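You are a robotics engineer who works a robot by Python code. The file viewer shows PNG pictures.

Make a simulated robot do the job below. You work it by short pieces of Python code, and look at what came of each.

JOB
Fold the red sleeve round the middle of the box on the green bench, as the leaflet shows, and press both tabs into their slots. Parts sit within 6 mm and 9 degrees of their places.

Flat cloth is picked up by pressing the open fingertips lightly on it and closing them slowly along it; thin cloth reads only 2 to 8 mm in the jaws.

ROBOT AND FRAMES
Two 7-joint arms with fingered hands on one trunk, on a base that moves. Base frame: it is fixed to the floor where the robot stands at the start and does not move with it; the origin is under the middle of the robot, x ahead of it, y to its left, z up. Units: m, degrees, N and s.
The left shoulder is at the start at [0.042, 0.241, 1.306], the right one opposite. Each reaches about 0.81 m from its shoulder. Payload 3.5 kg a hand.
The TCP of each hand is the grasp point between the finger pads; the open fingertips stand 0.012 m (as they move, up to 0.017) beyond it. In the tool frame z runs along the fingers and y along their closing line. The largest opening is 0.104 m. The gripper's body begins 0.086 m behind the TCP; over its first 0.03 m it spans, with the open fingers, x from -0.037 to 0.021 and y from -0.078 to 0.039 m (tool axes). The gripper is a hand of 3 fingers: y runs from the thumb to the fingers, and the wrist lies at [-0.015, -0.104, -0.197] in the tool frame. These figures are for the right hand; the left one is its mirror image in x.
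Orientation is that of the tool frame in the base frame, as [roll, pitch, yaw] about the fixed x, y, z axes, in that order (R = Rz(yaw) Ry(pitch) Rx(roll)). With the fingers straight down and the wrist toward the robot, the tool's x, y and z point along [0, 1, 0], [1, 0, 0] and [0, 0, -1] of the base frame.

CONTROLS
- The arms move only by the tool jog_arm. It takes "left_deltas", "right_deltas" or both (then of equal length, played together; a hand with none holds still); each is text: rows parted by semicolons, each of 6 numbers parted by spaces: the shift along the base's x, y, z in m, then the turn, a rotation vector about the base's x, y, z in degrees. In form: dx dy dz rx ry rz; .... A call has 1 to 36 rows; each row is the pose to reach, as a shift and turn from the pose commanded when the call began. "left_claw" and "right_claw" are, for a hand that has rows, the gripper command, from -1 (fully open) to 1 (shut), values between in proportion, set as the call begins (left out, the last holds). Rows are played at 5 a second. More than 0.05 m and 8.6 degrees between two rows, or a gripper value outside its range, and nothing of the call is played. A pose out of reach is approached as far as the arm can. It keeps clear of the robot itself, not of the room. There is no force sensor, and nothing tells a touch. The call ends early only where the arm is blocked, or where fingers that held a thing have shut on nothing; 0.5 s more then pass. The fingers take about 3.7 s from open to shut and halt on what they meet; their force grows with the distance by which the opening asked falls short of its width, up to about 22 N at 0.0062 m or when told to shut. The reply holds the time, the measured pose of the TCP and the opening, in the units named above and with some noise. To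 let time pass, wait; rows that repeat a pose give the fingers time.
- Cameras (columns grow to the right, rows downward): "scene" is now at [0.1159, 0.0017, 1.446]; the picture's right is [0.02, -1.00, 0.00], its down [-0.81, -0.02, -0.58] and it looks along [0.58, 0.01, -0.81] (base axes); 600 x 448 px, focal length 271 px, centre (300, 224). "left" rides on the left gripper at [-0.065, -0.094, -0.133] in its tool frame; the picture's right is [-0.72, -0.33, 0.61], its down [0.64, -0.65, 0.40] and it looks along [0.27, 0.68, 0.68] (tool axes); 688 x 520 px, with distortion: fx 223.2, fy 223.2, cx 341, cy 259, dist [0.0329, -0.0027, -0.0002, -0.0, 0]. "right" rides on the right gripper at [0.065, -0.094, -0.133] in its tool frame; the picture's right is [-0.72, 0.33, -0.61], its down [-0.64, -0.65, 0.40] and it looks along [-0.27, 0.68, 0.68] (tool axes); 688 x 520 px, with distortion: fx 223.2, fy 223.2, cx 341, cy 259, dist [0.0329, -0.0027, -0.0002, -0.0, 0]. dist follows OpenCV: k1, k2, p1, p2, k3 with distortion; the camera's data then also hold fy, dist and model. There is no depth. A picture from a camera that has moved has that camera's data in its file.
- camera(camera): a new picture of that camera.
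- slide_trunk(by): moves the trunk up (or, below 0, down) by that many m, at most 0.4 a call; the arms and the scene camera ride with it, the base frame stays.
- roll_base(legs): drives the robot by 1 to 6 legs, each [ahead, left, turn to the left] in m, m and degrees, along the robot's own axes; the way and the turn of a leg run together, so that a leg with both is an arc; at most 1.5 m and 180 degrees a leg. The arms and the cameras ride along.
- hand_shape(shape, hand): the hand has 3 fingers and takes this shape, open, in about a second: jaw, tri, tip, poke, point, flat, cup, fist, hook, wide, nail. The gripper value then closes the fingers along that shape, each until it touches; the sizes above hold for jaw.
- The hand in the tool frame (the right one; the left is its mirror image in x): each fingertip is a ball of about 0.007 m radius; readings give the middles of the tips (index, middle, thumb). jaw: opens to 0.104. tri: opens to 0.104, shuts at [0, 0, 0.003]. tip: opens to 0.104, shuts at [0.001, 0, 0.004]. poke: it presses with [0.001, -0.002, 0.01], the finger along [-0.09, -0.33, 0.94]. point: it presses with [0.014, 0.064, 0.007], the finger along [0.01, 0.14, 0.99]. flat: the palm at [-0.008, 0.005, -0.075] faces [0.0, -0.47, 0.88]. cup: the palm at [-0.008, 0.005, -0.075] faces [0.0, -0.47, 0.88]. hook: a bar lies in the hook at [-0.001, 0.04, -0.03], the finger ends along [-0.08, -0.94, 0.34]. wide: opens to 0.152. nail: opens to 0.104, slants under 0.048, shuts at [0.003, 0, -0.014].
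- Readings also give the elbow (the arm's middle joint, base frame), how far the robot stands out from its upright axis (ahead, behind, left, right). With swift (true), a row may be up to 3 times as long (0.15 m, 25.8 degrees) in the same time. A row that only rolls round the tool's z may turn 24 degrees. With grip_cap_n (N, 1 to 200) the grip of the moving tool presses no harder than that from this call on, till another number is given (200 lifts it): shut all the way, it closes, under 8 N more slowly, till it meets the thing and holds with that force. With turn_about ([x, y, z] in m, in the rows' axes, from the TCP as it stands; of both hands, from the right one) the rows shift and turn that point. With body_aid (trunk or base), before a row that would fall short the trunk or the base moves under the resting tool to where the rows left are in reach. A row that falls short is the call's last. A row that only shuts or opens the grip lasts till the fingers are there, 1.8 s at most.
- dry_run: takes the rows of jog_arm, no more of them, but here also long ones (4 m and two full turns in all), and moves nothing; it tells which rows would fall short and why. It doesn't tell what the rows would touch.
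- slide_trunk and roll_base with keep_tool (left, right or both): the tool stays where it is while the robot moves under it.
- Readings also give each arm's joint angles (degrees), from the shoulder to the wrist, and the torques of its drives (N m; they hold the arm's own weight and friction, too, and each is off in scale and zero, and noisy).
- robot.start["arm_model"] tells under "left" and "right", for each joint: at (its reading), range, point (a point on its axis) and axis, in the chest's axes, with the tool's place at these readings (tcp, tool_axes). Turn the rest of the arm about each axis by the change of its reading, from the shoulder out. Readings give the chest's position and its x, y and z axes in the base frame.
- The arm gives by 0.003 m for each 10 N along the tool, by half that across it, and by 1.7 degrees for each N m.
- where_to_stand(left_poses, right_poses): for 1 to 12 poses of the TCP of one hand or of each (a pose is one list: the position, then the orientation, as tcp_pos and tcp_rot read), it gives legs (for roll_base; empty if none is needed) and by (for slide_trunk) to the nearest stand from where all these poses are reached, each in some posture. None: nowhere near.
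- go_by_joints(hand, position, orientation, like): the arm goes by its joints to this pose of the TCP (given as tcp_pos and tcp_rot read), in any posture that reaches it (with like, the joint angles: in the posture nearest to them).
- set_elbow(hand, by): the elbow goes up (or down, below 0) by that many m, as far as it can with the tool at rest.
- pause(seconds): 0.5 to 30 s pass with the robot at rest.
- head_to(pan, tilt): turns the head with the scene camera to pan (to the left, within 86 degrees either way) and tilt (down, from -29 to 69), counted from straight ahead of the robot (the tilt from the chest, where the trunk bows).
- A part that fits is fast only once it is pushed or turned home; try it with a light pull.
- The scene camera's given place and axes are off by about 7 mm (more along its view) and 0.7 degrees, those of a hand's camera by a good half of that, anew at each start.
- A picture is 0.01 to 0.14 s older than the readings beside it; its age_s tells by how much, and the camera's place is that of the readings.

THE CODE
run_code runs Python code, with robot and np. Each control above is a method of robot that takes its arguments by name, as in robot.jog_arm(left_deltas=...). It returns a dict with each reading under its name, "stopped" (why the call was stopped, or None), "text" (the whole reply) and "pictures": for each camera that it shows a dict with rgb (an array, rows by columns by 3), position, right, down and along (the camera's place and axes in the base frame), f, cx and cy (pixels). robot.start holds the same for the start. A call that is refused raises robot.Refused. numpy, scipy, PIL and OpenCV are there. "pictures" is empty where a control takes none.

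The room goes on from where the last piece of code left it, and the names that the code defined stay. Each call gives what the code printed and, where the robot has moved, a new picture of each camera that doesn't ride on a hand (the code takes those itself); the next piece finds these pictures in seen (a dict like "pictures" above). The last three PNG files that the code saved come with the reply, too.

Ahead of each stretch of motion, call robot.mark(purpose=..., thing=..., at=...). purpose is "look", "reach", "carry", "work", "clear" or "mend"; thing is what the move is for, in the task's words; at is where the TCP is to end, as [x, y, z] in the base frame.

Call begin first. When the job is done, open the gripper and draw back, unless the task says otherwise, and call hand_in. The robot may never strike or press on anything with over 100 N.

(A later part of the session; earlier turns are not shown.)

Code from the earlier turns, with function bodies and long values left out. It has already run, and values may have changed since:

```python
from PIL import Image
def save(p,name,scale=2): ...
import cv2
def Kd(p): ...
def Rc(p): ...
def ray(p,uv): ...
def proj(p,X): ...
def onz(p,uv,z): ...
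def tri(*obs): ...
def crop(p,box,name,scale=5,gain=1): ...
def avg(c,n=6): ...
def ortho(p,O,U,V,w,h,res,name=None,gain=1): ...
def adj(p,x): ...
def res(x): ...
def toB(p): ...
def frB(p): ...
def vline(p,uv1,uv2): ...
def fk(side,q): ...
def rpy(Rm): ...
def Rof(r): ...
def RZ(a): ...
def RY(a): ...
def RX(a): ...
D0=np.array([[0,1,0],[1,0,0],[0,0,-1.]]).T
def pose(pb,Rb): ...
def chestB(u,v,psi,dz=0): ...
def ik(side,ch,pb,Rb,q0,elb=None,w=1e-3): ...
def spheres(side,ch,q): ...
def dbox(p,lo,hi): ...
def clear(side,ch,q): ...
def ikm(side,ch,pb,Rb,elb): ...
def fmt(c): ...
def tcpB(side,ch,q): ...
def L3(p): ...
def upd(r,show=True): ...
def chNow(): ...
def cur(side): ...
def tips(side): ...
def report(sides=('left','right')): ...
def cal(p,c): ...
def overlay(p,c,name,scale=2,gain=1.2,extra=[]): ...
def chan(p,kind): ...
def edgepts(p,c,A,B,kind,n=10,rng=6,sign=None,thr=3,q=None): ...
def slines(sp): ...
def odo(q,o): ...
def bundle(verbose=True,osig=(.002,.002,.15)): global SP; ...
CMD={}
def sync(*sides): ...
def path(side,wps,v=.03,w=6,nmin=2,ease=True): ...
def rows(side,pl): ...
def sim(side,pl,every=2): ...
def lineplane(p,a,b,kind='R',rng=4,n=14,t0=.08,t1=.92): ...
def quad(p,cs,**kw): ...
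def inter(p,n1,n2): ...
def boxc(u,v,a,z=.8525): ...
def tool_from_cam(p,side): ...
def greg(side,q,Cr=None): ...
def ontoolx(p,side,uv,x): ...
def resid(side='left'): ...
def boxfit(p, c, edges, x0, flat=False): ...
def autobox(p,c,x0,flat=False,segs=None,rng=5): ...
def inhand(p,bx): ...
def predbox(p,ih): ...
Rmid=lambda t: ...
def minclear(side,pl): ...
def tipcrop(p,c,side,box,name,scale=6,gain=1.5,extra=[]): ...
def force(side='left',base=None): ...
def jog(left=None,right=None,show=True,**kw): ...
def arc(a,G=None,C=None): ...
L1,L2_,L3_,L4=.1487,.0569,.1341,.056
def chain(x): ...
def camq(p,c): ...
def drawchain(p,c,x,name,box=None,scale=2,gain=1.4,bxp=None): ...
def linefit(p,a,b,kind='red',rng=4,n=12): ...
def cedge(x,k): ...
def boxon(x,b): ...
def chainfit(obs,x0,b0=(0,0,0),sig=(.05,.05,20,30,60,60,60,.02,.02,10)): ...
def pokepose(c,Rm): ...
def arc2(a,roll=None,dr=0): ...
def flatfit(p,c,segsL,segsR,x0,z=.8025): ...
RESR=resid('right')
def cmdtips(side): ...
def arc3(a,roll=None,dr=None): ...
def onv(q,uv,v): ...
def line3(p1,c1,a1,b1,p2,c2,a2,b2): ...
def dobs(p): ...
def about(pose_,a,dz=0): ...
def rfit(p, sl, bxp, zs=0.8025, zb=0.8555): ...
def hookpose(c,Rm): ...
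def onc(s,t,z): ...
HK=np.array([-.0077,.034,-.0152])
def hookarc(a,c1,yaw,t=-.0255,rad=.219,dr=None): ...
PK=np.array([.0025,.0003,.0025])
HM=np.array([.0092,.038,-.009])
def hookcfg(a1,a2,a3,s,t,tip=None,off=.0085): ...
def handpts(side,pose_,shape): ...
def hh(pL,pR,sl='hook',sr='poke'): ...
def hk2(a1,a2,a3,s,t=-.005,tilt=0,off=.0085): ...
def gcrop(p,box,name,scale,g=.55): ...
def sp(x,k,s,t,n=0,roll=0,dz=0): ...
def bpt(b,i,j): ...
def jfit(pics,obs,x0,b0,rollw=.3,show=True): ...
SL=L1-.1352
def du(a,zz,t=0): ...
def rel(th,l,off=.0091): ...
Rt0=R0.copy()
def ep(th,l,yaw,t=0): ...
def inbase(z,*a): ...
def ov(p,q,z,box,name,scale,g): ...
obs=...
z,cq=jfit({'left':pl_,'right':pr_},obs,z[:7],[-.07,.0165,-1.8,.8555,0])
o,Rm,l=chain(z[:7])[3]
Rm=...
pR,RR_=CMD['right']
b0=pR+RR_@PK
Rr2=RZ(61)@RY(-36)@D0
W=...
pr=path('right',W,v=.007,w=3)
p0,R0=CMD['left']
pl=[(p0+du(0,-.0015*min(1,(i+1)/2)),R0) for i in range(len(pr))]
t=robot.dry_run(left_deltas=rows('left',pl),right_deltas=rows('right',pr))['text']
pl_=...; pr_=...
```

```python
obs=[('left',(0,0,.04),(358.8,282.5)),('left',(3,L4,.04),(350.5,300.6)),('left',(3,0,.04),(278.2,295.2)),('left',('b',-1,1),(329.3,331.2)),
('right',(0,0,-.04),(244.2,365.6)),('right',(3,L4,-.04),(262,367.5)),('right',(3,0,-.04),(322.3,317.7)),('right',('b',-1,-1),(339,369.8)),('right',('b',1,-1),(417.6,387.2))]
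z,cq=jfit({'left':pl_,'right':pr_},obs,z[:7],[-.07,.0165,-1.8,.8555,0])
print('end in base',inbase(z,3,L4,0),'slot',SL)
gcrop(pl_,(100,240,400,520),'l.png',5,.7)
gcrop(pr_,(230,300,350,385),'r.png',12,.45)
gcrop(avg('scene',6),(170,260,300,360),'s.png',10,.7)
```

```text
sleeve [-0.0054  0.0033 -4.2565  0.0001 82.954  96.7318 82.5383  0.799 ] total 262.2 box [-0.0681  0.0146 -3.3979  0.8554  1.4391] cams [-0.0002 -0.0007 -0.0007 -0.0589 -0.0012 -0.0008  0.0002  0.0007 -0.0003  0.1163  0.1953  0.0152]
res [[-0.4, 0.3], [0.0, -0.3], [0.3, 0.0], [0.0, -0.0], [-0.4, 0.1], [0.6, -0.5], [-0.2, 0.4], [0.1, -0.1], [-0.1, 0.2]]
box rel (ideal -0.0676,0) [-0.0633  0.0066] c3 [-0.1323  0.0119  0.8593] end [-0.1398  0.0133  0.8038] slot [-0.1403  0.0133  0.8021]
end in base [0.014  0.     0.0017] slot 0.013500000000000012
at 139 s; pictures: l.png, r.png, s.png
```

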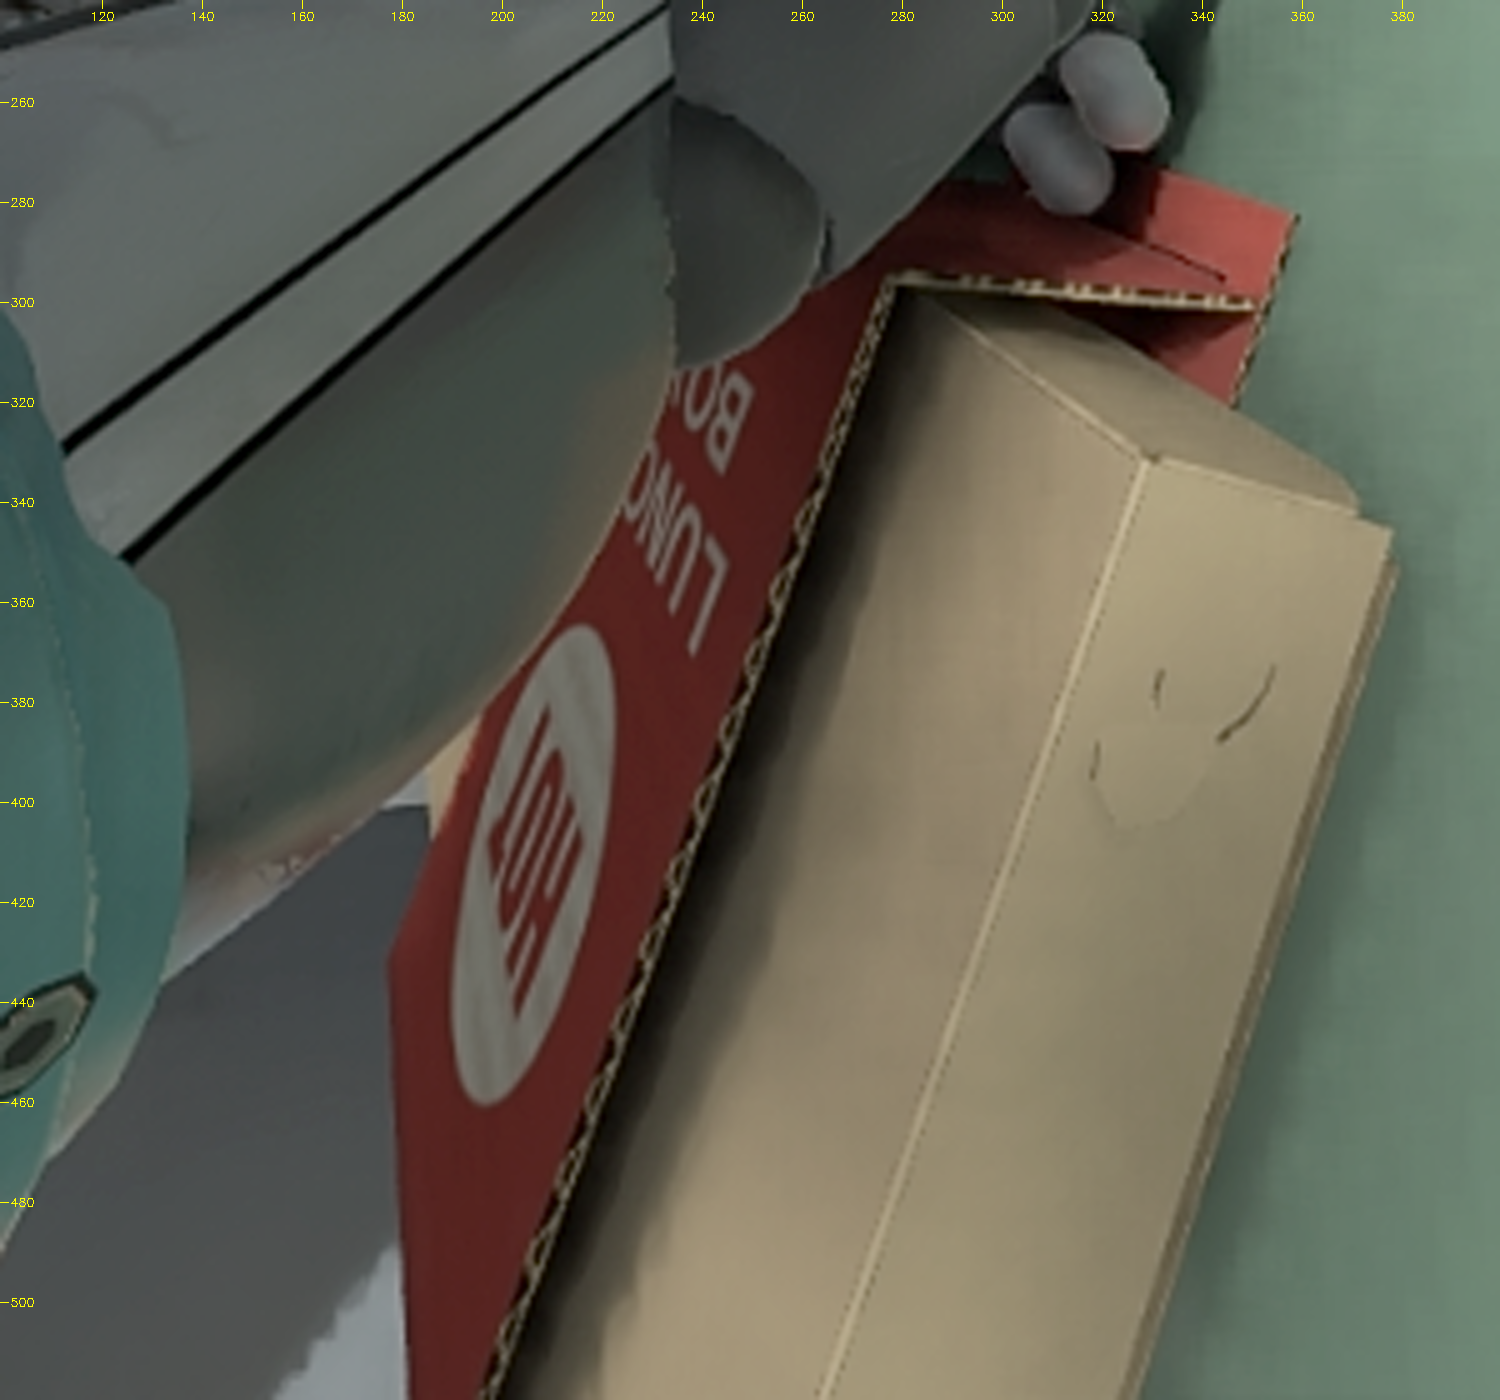

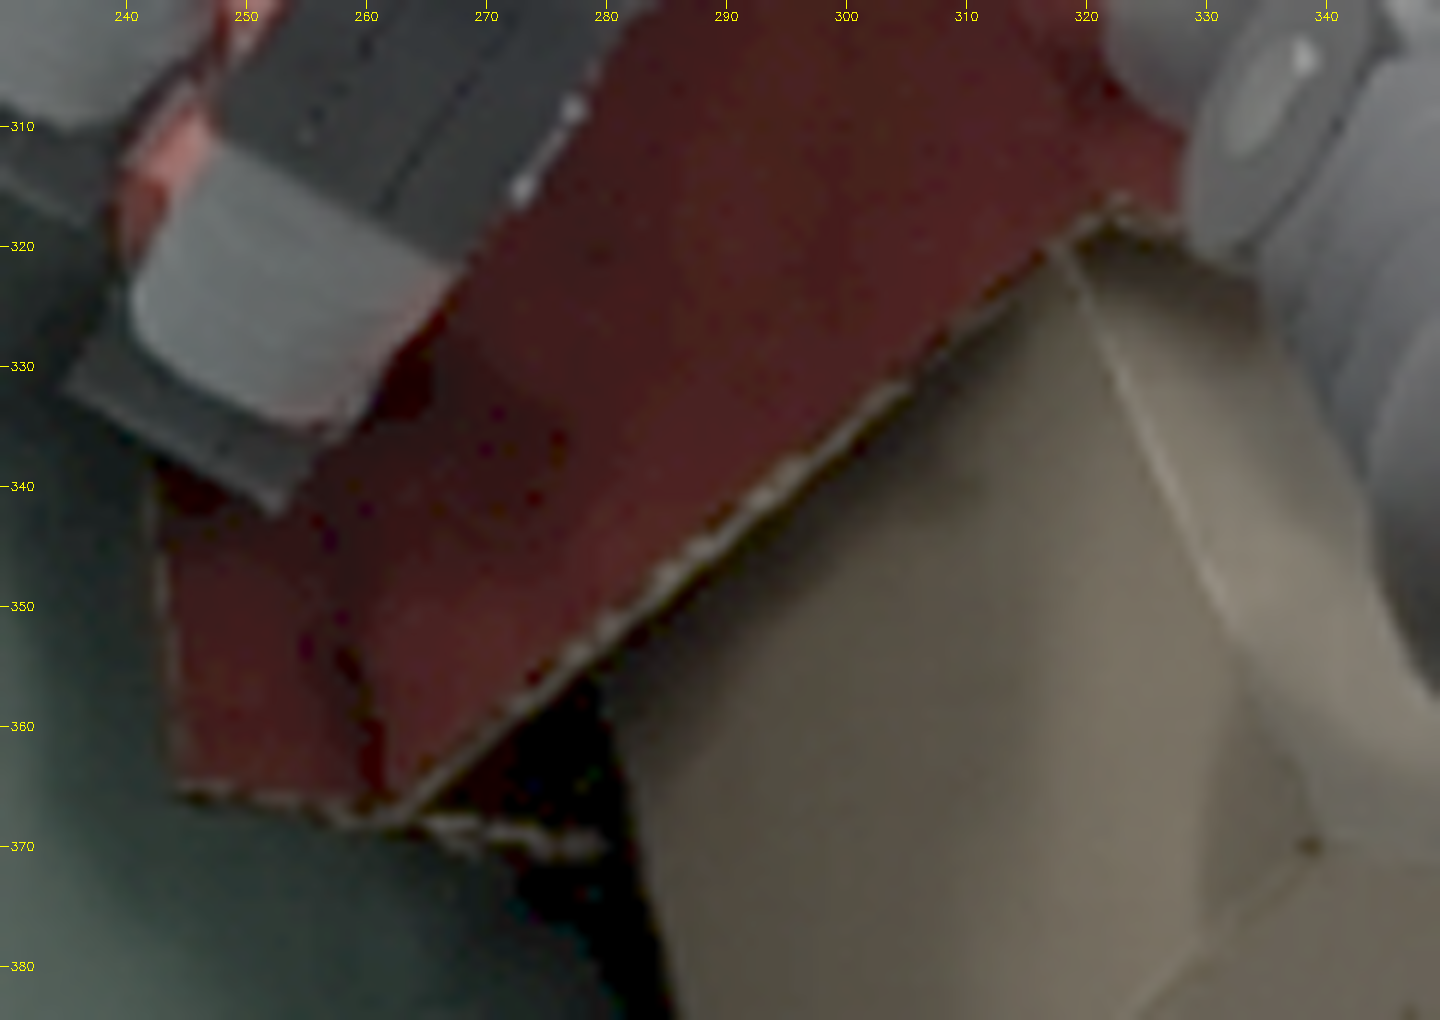

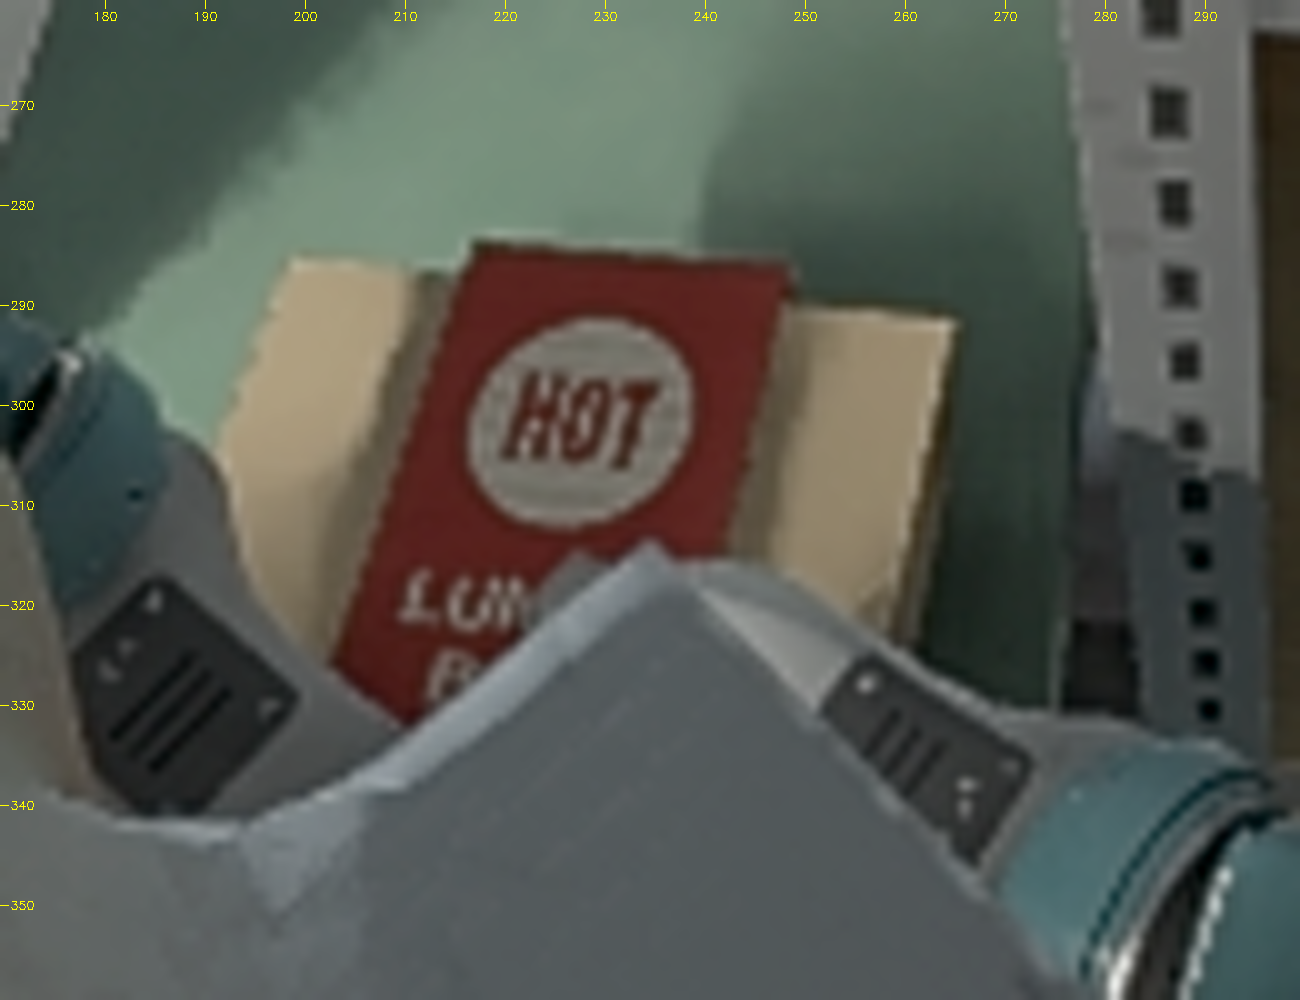

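```python
obs+=[('left',(2,0,-.04,-.001),(177.3,431)),('scene',(2,0,.04,-.001),(216.8,283.5)),('scene',(2,0,-.04,-.001),(248.2,286)),('scene',('b',1,1),(198.5,285.3)),('scene',('b',1,-1),(265,291.5))]
z,cq=jfit({'left':pl_,'right':pr_,'scene':avg('scene',4)},obs,z[:7],[-.07,.0165,-1.8,.8555,0])
print('end in base',inbase(z,3,L4,0),'slot',SL)
pl_prev,pr_prev=pl_,pr_
W=[pokepose([-.1225,-.0135,.861],Rr2),pokepose([-.129,-.013,.860],Rr2),pokepose([-.130,-.012,.856],Rr2)]
pr=path('right',W,v=.002,w=3)
t=robot.dry_run(right_deltas=rows('right',pr))['text'];print(len(pr),t,hh(cur('left'),pr[-1]))
if 'short' not in t:
    robot.mark(purpose='work',thing='tabs into their slots',at=L3(frB(W[-1][0])))
    r=jog(right=pr)
    print(force('left'),force('right',RESR))
    pl_=avg('left',12);pr_=avg('right',12)
    gcrop(pl_,(250,240,380,350),'l.png',10,.7)
    gcrop(pr_,(220,260,430,420),'r.png',7,.5)
```

```text
sleeve [-0.0047  0.0077 -2.6918  0.2921 82.369  97.3465 82.0211  0.5612] total 261.7 box [-0.0682  0.0138 -3.4701  0.8553  0.4713] cams [-0.0003 -0.0006 -0.0012 -0.0523  0.3268  0.1428  0.0005  0.0007  0.0002  0.1819  0.0602 -0.1172 -0.0002 -0.0001  0.     -0.018   0.1643 -0.0412]
res [[-0.5, 0.0], [0.0, -0.3], [0.3, 0.1], [0.0, 0.0], [-0.2, 0.3], [0.6, -0.8], [-0.6, 0.3], [0.2, -0.1], [-0.0, 0.3], [0.2, 0.1], [-0.0, -0.3], [0.7, 0.0], [-0.4, -0.0], [-0.2, 0.4]]
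box rel (ideal -0.0676,0) [-0.0638  0.0032] c3 [-0.1314  0.0131  0.8591] end [-0.1391  0.014   0.8036] slot [-0.1397  0.014   0.802 ]
end in base [0.0141 0.     0.0016] slot 0.013500000000000012
9 every row is in reach
right fingertips at the last pose, as now bent (base frame): [[0.448, -0.146, 0.857], [0.453, -0.181, 0.895], [0.439, -0.174, 0.891]] 0.016
t 141.4 base [-0.4331 -0.1577] -39.6 chest [-0.4162 -0.1719  1.3059]
right tcp [-0.1265 -0.0126  0.8663] y [0.395 0.695 0.6  ] z [ 0.295  0.523 -0.8  ] w 0.0003 
   q [41.9, -13.5, -110.0, 67.1, 13.1, 3.9, 29.8] tau [2.69, -2.94, -0.96, 1.07, -0.14, -0.83, 0.01] 
   elbow [-0.3603 -0.4036  1.0727] 0.088 palm/bench tips [[-0.126, -0.007, 0.8645], [-0.1345, -0.044, 0.9017], [-0.145, -0.0324, 0.8969]]
[-0.5  0.1  3.2] [ 1.8 -5.  13.8]
at 141 s; pictures: scene, l.png, r.png
```

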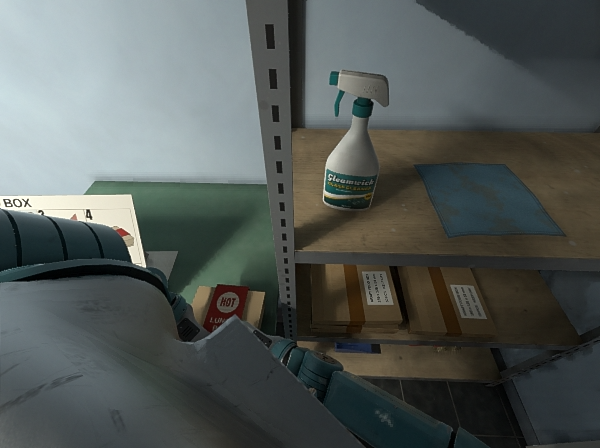

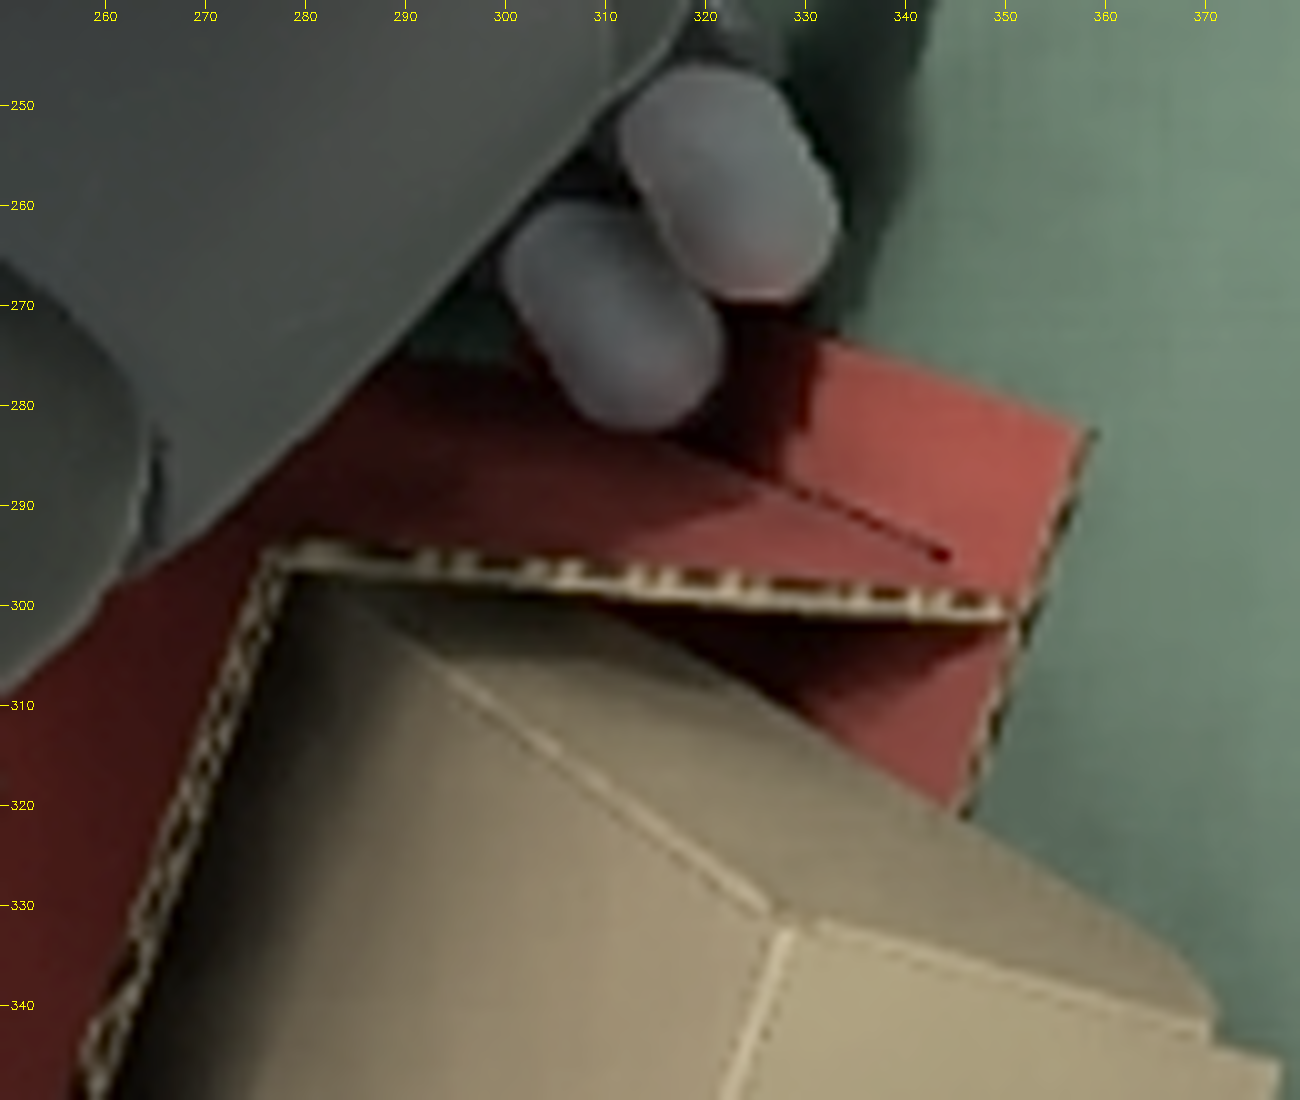

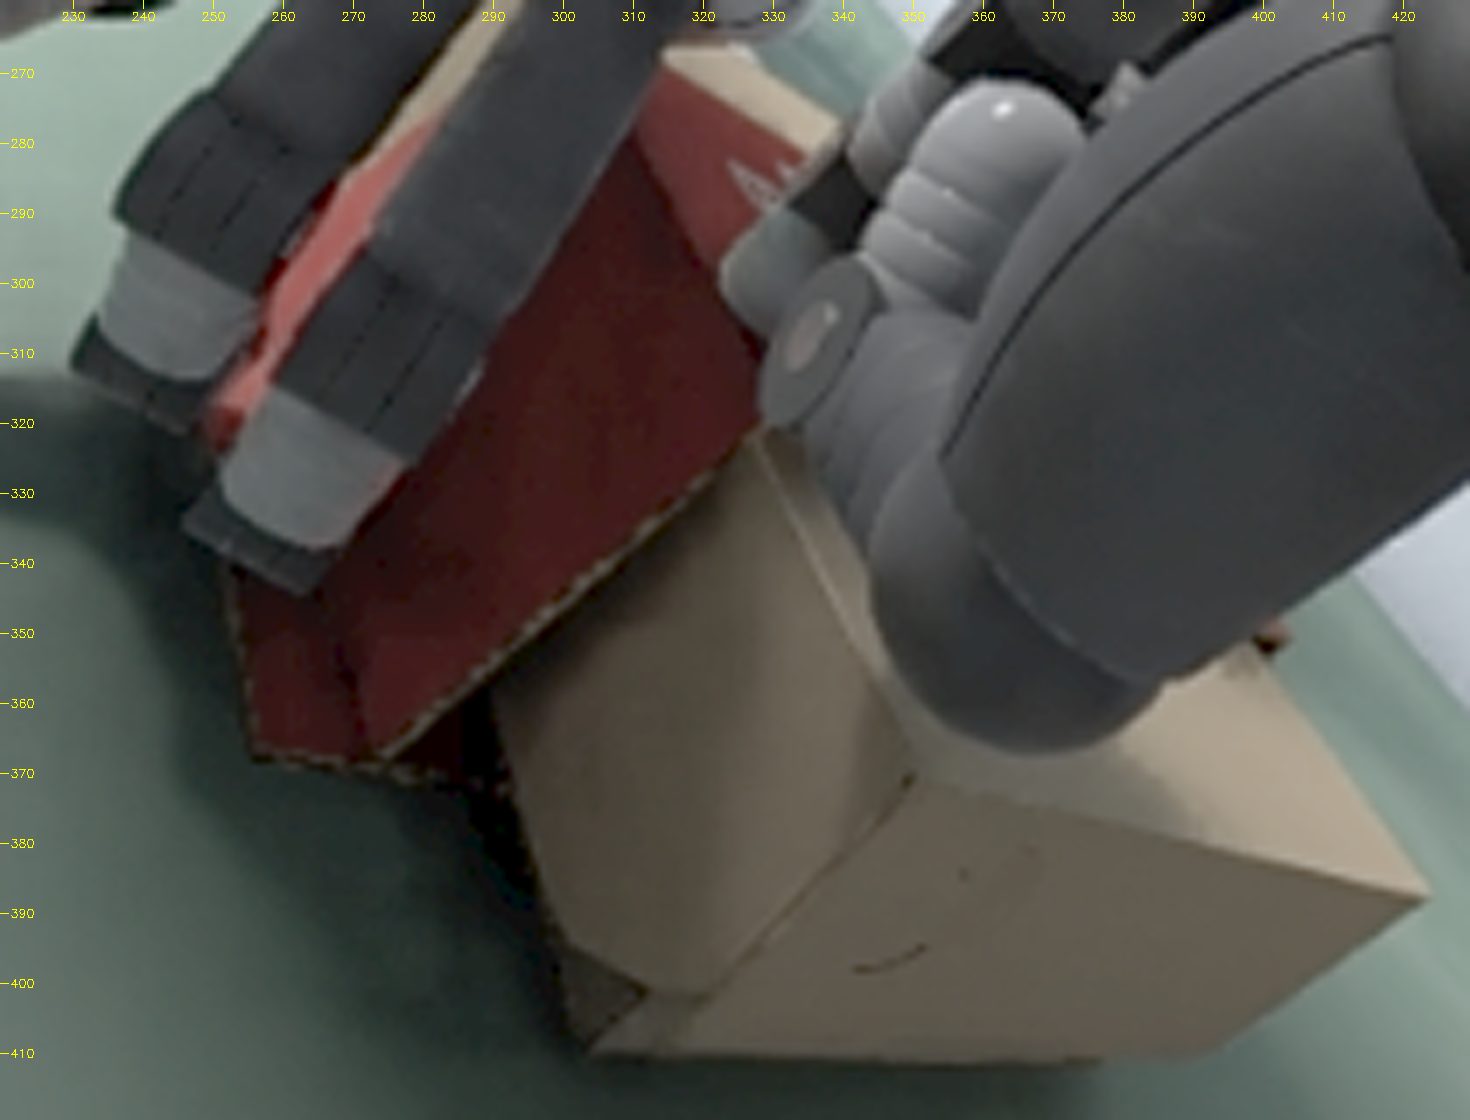

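```python
bx=z[8:13].copy();zs=z.copy()
def boxclear(pose,side='left',shape='hook'):
    P,rr=handpts(side,pose,shape);Q=(P-[bx[0],bx[1],.83])@RZ(bx[2])
    d=np.linalg.norm(np.maximum(np.abs(Q)-[.0628,.083,.0255],0),axis=1)-rr
    Q=(P-[bx[0]+.003,bx[1]-.003,.83])@RZ(bx[2])
    d2=np.linalg.norm(np.maximum(np.abs(Q)-[.069,.04,.030],0),axis=1)-rr
    return round(float(min(d.min(),d2.min())),4)
p0,R0=CMD['left']
Rn=RZ(0)@Rt0
KN=np.array([.01,.066,-.033]);KI=np.array([-.008,.064,-.036])
f=bpt(bx,-.12,1);nrm=RZ(bx[2])@[0,1,0]
def kn(gap,du_=0,dz=0): return (np.array([f[0],f[1],.852+dz])+nrm*(.009+gap)+RZ(bx[2])@[du_,0,0]-Rn@KN,Rn)
W=[(p0+du(-.003,.006),R0),(p0+du(-.016,.022,.02),RZ(-30)@Rt0),([-.158,.135,.825],RZ(-12)@Rt0),kn(.018,-.055,.004),kn(.010,-.004),kn(-.002)]
pl=path('left',W,v=.014,w=4)
sim('left',pl,2);print([boxclear(p) for p in pl]);print(W[-1][0],W[-1][0]+Rn@KI,W[-1][0]+Rn@KN)
```

```text
0 [-0.133  0.043  0.801] [ -48.   22.   27.  112.   76.  -75. -118.] 0.0 [-0.322  0.225  1.116] 0.047 palm/bench
  2 [-0.143  0.057  0.817] [ -53.   20.   31.  115.   78.  -74. -117.] 0.0 [-0.342  0.229  1.131] 0.062 palm/bench
  4 [-0.151  0.081  0.822] [ -57.   17.   35.  115.   82.  -73. -119.] 0.0 [-0.363  0.229  1.143] 0.067 palm/bench
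  6 [-0.156  0.107  0.824] [ -59.   14.   39.  112.   85.  -72. -121.] 0.0 [-0.38   0.226  1.153] 0.069 palm/bench
  8 [-0.158  0.134  0.825] [ -61.   11.   43.  109.   89.  -71. -122.] 0.0 [-0.392  0.223  1.159] 0.070 palm/bench
  10 [-0.152  0.162  0.824] [ -61.   12.   46.  104.   92.  -71. -123.] 0.0 [-0.39   0.224  1.16 ] 0.069 palm/bench
  12 [-0.137  0.188  0.823] [ -59.   13.   49.   99.   95.  -72. -123.] 0.0 [-0.38   0.228  1.156] 0.068 palm/bench
  14 [-0.117  0.193  0.821] [ -57.   15.   49.   96.   96.  -71. -121.] 0.0 [-0.368  0.23   1.149] 0.066 palm/bench
  16 [-0.087  0.188  0.818] [ -54.   19.   48.   94.   95.  -71. -118.] 0.0 [-0.344  0.235  1.14 ] 0.055 palm/leaf
  18 [-0.074  0.176  0.818] [ -53.   20.   47.   95.   94.  -70. -115.] 0.0 [-0.335  0.235  1.135] 0.044 palm/leaf
  19 [-0.073  0.17   0.818] [ -52.   20.   47.   96.   93.  -70. -114.] 0.0 [-0.336  0.234  1.134] 0.043 palm/leaf
every row is in reach
left fingertips at the last pose, as now bent (base frame): [[0.442, 0.009, 0.831], [0.461, 0.011, 0.829], [0.405, -0.02, 0.849]]
[0.0046, 0.0109, 0.016, 0.0189, 0.0207, 0.0221, 0.0254, 0.0263, 0.0256, 0.0238, 0.0193, 0.0158, 0.0154, 0.0178, 0.018, 0.017, 0.0146, 0.0106, 0.0032, -0.002]
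[-0.0729  0.1702  0.8178] [-0.0885  0.1067  0.8521] [-0.0703  0.1041  0.852 ]
at 141 s; pictures: scene
```

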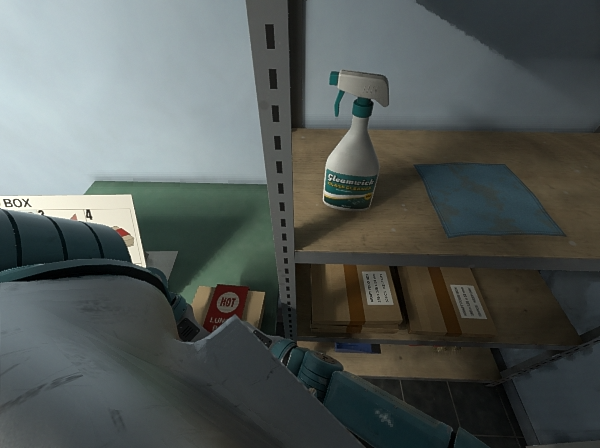

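```python
ps_=avg('scene',16)
def rect(p,c,zz,name,u=(-.16,.02),v=(-.09,.12),res=.0002,g=.7):
    q=camq(p,c);U,V=np.meshgrid(np.arange(u[1],u[0],-res),np.arange(v[1],v[0],-res),indexing='ij')
    P=np.stack([U.ravel(),V.ravel(),np.full(U.size,zz)],1)
    C=np.array([-.068,.012,0]);P=(P-C)@RZ(-3.0).T+C
    uv=proj(q,frB(P)).reshape(*U.shape,2).astype(np.float32)
    im=cv2.remap(p['rgb'],uv[...,0],uv[...,1],cv2.INTER_CUBIC)
    if name:Image.fromarray((255*(im/255.)**g).astype(np.uint8)).save(name)
    return im.astype(float),U[:,0],V[0]
from scipy.ndimage import gaussian_filter1d
def vedge(p,c,zz,ur,v0,w=.005,ch=None):
    im,U,V=rect(p,c,zz,None);m=(U>ur[0])&(U<ur[1]);pr=im[m].mean(0)
    s=pr[:,0] if ch=='r' else (pr[:,1] if ch=='g' else pr[:,0]-pr[:,1])
    d=np.abs(gaussian_filter1d(s,3,order=1));k=np.abs(V-v0)<w;return round(V[k][np.argmax(d[k])],4)
rect(ps_,'scene',.8553,'s.png');rect(pl_,'left',.8553,'l.png');rect(pr_prev,'right',.8553,'r.png')
ur=(-.04,-.012)
for ch in('r','g',None):
    a=[vedge(ps_,'scene',.8553,ur,.096,ch=ch),vedge(ps_,'scene',.860,ur,.051,ch=ch),vedge(ps_,'scene',.860,ur,-.029,ch=ch),vedge(ps_,'scene',.8553,ur,-.069,ch=ch)]
    print(ch,a,np.round(-np.diff(a),4))
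for c,p,A,B in(('left',pl_,(328.3,331.2),(283,297.3)),('right',pr_,(349.6,371),(327,322)),('right',pr_prev,(339,369.8),(317.6,319.8))):
    q=camq(p,c);a,b=toB(onz(q,A,.8553)),toB(onz(q,B,.8553));print(c,a,b,np.linalg.norm(a-b))
```

```text
r [np.float64(0.0958), np.float64(0.0508), np.float64(-0.0296), np.float64(-0.0698)] [0.045  0.0804 0.0402]
g [np.float64(0.0958), np.float64(0.0508), np.float64(-0.0294), np.float64(-0.0698)] [0.045  0.0802 0.0404]
None [np.float64(0.0962), np.float64(0.0508), np.float64(-0.0286), np.float64(-0.0722)] [0.0454 0.0794 0.0436]
left [-0.1249  0.098   0.8553] [-0.1283  0.0494  0.8553] 0.048732198104112716
right [-0.1406 -0.0683  0.8553] [-0.1359 -0.0284  0.8553] 0.04017043230724371
right [-0.1389 -0.0669  0.8553] [-0.1354 -0.0272  0.8553] 0.039946362655660914
at 141 s; pictures: s.png, l.png, r.png
```

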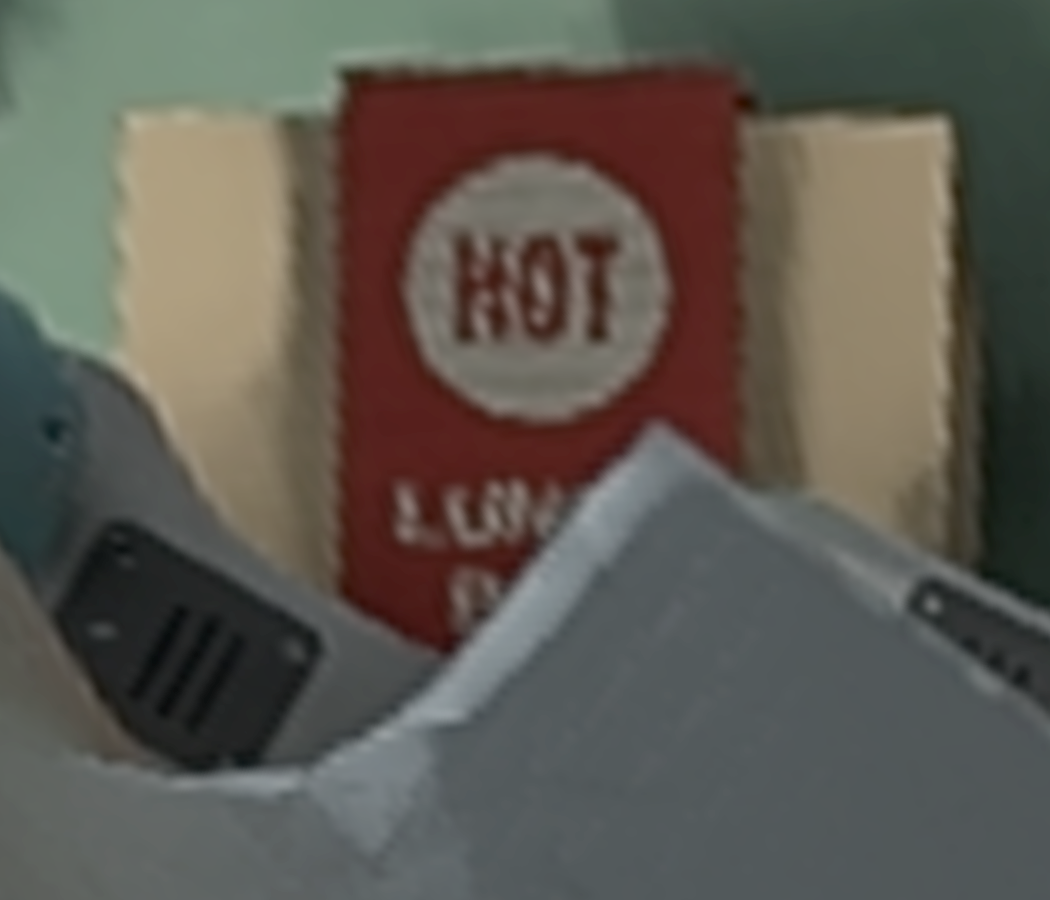

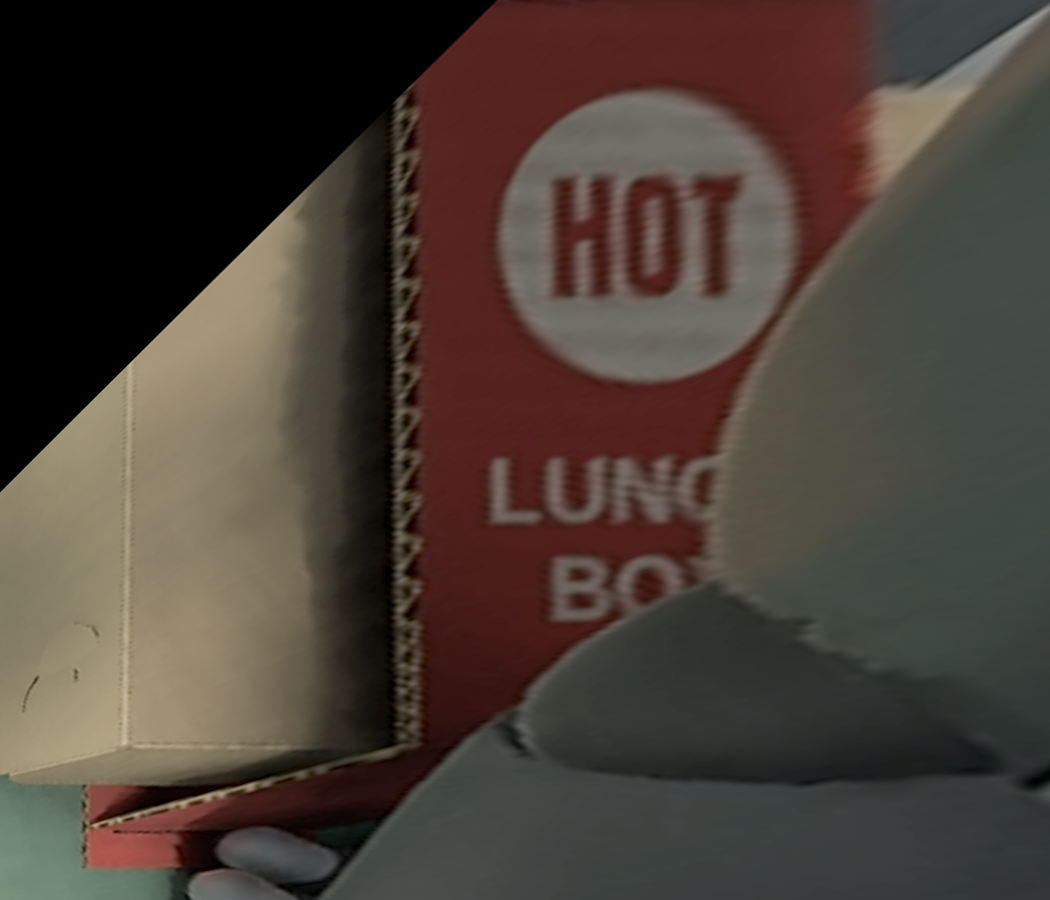

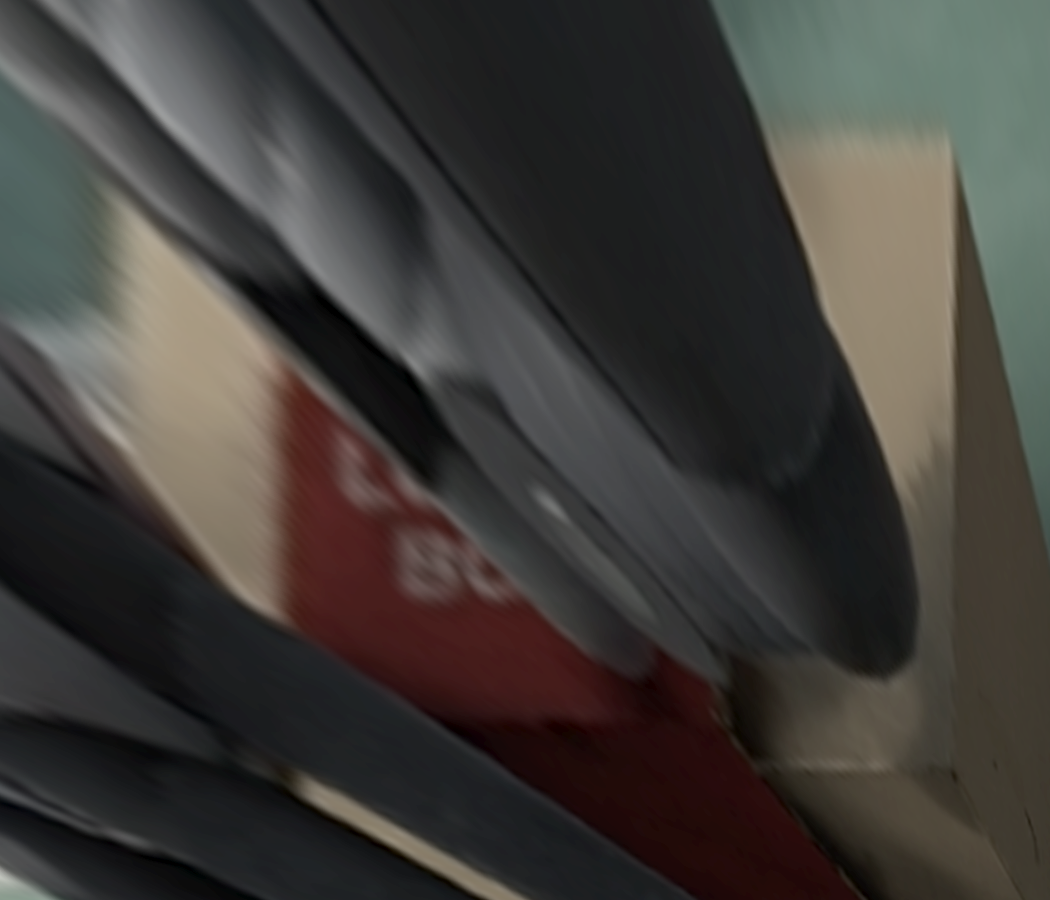

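```python
pR,RR_=CMD['right'];b0=pR+RR_@PK
for tgt in [(-.148,-.012),(-.148,0),(-.148,.012)]:
    for yaw,til,t2 in [(61,-36,0),(61,-36,12),(70,-36,15),(55,-45,0),(50,-30,10),(80,-30,15)]:
        Rm=RY(-t2)@RZ(yaw)@RY(til)@D0
        pl=[(pR+[0,0,.02],RR_),pokepose([tgt[0]-.006,tgt[1]-.005,.86],Rm),pokepose([tgt[0],tgt[1],.803],Rm)]
        print(tgt,yaw,til,t2,robot.dry_run(right_deltas=rows('right',pl))['text'][:230].replace('\n',' '),fmt(minclear('right',pl)),np.round(Rm@[.005,.028,-.035]-Rm@PK,3))
```

```text
(-0.148, -0.012) 61 -36 0 right hand would fall short: row 3 (row 3: the arm would meet the robot's body; short by 0.026 m and 0.0 degrees; the last pose is in reach with the trunk moved by -0.05 m; with body_aid the robot looks for a place from which the  0.028 palm/bench [-0.002  0.002  0.047]
(-0.148, -0.012) 61 -36 12 right hand would fall short: row 3 (row 3: the arm would meet the robot's body; short by 0.03 m and 0.0 degrees; the last pose is in reach with the trunk moved by -0.05 m; with body_aid the robot looks for a place from which the r 0.020 palm/bench [-0.012  0.002  0.045]
(-0.148, -0.012) 70 -36 15 right hand would fall short: row 3 (row 3: the arm would meet the robot's body; short by 0.031 m and 0.0 degrees; the last pose is in reach with the trunk moved by -0.05 m; with body_aid the robot looks for a place from which the  0.021 palm/bench [-0.014  0.001  0.044]
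(-0.148, -0.012) 55 -45 0 right hand would fall short: row 3 (row 3: the arm would meet the robot's body; short by 0.036 m and 0.0 degrees; the last pose is in reach with the trunk moved by -0.05 m; with body_aid the robot looks for a place from which the  0.014 palm/bench [-0.006 -0.004  0.046]
(-0.148, -0.012) 50 -30 10 right hand would fall short: row 3 (row 3: the arm would meet the robot's body; short by 0.03 m and 0.0 degrees; the last pose is in reach with the trunk moved by -0.05 m; with body_aid the robot looks for a place from which the r 0.029 palm/bench [-0.007  0.006  0.046]
(-0.148, -0.012) 80 -30 15 right hand would fall short: row 3 (row 3: the arm would meet the robot's body; short by 0.034 m and 0.0 degrees; the last pose is in reach with the trunk moved by -0.05 m; with body_aid the robot looks for a place from which the  0.032 palm/bench [-0.013  0.006  0.044]
(-0.148, 0) 61 -36 0 right hand would fall short: row 3 (row 3: the arm would meet the robot's body; short by 0.041 m and 0.0 degrees; the last pose is in reach with the trunk moved by -0.05 m; with body_aid the robot looks for a place from which the  0.028 palm/bench [-0.002  0.002  0.047]
(-0.148, 0) 61 -36 12 right hand would fall short: row 3 (row 3: the arm would meet the robot's body; short by 0.045 m and 0.0 degrees; the last pose is in reach with the trunk moved by -0.05 m; with body_aid the robot looks for a place from which the  0.020 palm/bench [-0.012  0.002  0.045]
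(-0.148, 0) 70 -36 15 right hand would fall short: row 3 (row 3: the arm would meet the robot's body; short by 0.045 m and 0.0 degrees; the last pose is in reach with the trunk moved by -0.05 m; with body_aid the robot looks for a place from which the  0.021 palm/bench [-0.014  0.001  0.044]
(-0.148, 0) 55 -45 0 right hand would fall short: row 3 (row 3: the arm would meet the robot's body; short by 0.054 m and 0.0 degrees; the last pose is in reach with the trunk moved by -0.05 m; with body_aid the robot looks for a place from which the  0.014 palm/bench [-0.006 -0.004  0.046]
(-0.148, 0) 50 -30 10 right hand would fall short: row 3 (row 3: the arm would meet the robot's body; short by 0.048 m and 0.0 degrees; no clear posture reaches the last pose from here; it does with the base -0.071 m ahead and 0.071 to the left; with b 0.029 palm/bench [-0.007  0.006  0.046]
(-0.148, 0) 80 -30 15 right hand would fall short: row 3 (row 3: the arm would meet the robot's body; short by 0.049 m and 0.0 degrees; the last pose is in reach with the trunk moved by -0.1 m; with body_aid the robot looks for a place from which the r 0.025 palm/bench [-0.013  0.006  0.044]
(-0.148, 0.012) 61 -36 0 right hand would fall short: row 3 (row 3: the arm would meet the robot's body; short by 0.057 m and 0.0 degrees; the last pose is in reach with the trunk moved by -0.1 m; with body_aid the robot looks for a place from which the r 0.028 palm/bench [-0.002  0.002  0.047]
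(-0.148, 0.012) 61 -36 12 right hand would fall short: row 2, 3 (row 2: the arm would meet the robot's body; short by 0.008 m and 3.0 degrees; the last pose is in reach with the trunk moved by -0.1 m; with body_aid the robot looks for a place from which th 0.020 palm/bench [-0.012  0.002  0.045]
(-0.148, 0.012) 70 -36 15 right hand would fall short: row 2, 3 (row 2: the arm would meet the robot's body; short by 0.004 m and 2.0 degrees; the last pose is in reach with the trunk moved by -0.1 m; with body_aid the robot looks for a place from which th 0.021 palm/bench [-0.014  0.001  0.044]
(-0.148, 0.012) 55 -45 0 right hand would fall short: row 2, 3 (row 2: the arm would meet the robot's body; short by 0.012 m and 4.0 degrees; the last pose is in reach with the trunk moved by -0.1 m; with body_aid the robot looks for a place from which th 0.014 palm/bench [-0.006 -0.004  0.046]
(-0.148, 0.012) 50 -30 10 right hand would fall short: row 2, 3 (row 2: the arm would meet the robot's body; short by 0.018 m and 7.0 degrees; no clear posture reaches the last pose from here; it does with the base -0.071 m ahead and 0.071 to the left; wit 0.029 palm/bench [-0.007  0.006  0.046]
(-0.148, 0.012) 80 -30 15 right hand would fall short: row 2, 3 (row 2: the arm would meet the robot's body; short by 0.007 m and 4.0 degrees; the last pose is in reach with the trunk moved by -0.1 m; with body_aid the robot looks for a place from which th 0.016 palm/bench [-0.013  0.006  0.044]
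at 141 s; pictures: scene
```

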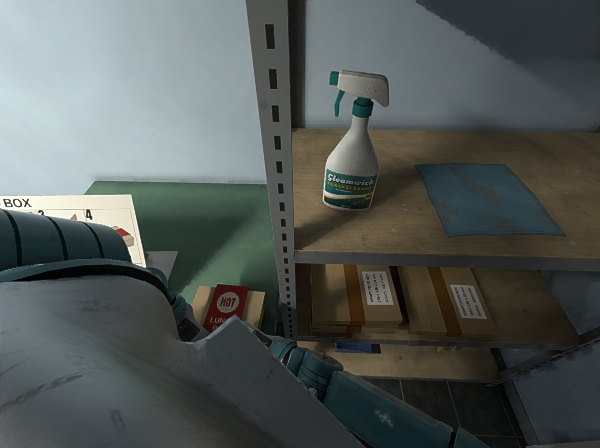

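```python
p0,R0=CMD['left']
Rb=RZ(-92.7)@D0
def ix(u,v,zz,Rm=None):
    Rm=Rb if Rm is None else Rm;return (np.array([u,v,zz])-Rm@HK,Rm)
W=[(p0+du(-.003,.006),R0),(p0+du(-.012,.04,.025),RZ(-32)@Rt0),ix(-.135,.062,.886,RZ(-24)@Rt0),ix(-.05,.040,.892,RZ(-8)@Rb),ix(.014,.020,.880),ix(.021,.015,.862),ix(.020,.015,.852)]
pl=path('left',W,v=.017,w=4)
sim('left',pl,2);print([boxclear(p) for p in pl]);print([float(hh(p,cur('right'))) for p in pl])
print(np.round(handpts('left',W[-1],'hook')[0],3))
```

```text
0 [-0.134  0.044  0.802] [ -49.   22.   27.  112.   76.  -75. -118.] 0.0 [-0.322  0.225  1.116] 0.048 palm/bench
  2 [-0.141  0.059  0.826] [ -54.   21.   32.  116.   79.  -76. -117.] 0.0 [-0.338  0.234  1.135] 0.071 palm/bench
  4 [-0.136  0.078  0.853] [ -58.   20.   38.  119.   84.  -77. -116.] 0.0 [-0.348  0.241  1.151] 0.098 palm/bench
  6 [-0.11   0.088  0.872] [ -57.   22.   43.  119.   87.  -78. -111.] 0.0 [-0.34   0.245  1.153] 0.111 wrist/leaf
  8 [-0.079  0.083  0.875] [ -53.   26.   43.  116.   88.  -78. -100.] 0.0 [-0.31   0.248  1.142] 0.086 wrist/leaf
  10 [-0.044  0.074  0.877] [-47.  31.  41. 112.  87. -78. -89.] 0.0 [-0.275  0.246  1.13 ] 0.059 wrist/leaf
  12 [-0.01   0.065  0.875] [-42.  34.  39. 107.  87. -77. -84.] 0.0 [-0.247  0.241  1.121] 0.037 wrist/leaf
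  14 [0.021 0.055 0.867] [-36.  36.  36. 103.  85. -75. -80.] 0.0 [-0.224  0.232  1.111] 0.023 wrist/leaf
  16 [0.03  0.049 0.843] [-32.  36.  32.  97.  84. -73. -82.] 0.0 [-0.214  0.222  1.101] 0.015 wrist/leaf
  17 [0.029 0.049 0.837] [-32.  36.  32.  97.  83. -73. -83.] 0.0 [-0.214  0.22   1.099] 0.014 wrist/leaf
every row is in reach
left fingertips at the last pose, as now bent (base frame): [[0.581, -0.071, 0.851], [0.599, -0.069, 0.846], [0.546, -0.098, 0.876]]
[0.0058, 0.011, 0.0144, 0.0153, 0.0083, 0.0086, 0.0147, 0.0163, 0.0174, 0.0179, 0.018, 0.0176, 0.0158, 0.014, 0.0144, 0.0104, 0.0078, 0.0067]
[0.017, 0.022, 0.031, 0.033, 0.032, 0.027, 0.026, 0.027, 0.032, 0.037, 0.047, 0.05, 0.057, 0.067, 0.077, 0.083, 0.085, 0.085]
[[ 0.02   0.014  0.912]
 [ 0.04   0.013  0.909]
 [ 0.029  0.049  0.932]
 [ 0.036  0.078  0.952]
 [ 0.047  0.108  0.982]
 [ 0.049  0.152  1.034]
 [-0.031  0.146  0.97 ]
 [ 0.018  0.074  0.912]
 [ 0.02   0.015  0.852]
 [ 0.037  0.01   0.846]
 [ 0.019 -0.001  0.857]
 [ 0.037 -0.005  0.851]
 [ 0.018 -0.015  0.873]
 [ 0.036 -0.018  0.87 ]
 [-0.022  0.002  0.879]
 [-0.014  0.021  0.885]
 [-0.001  0.05   0.897]]
at 141 s; pictures: scene
```

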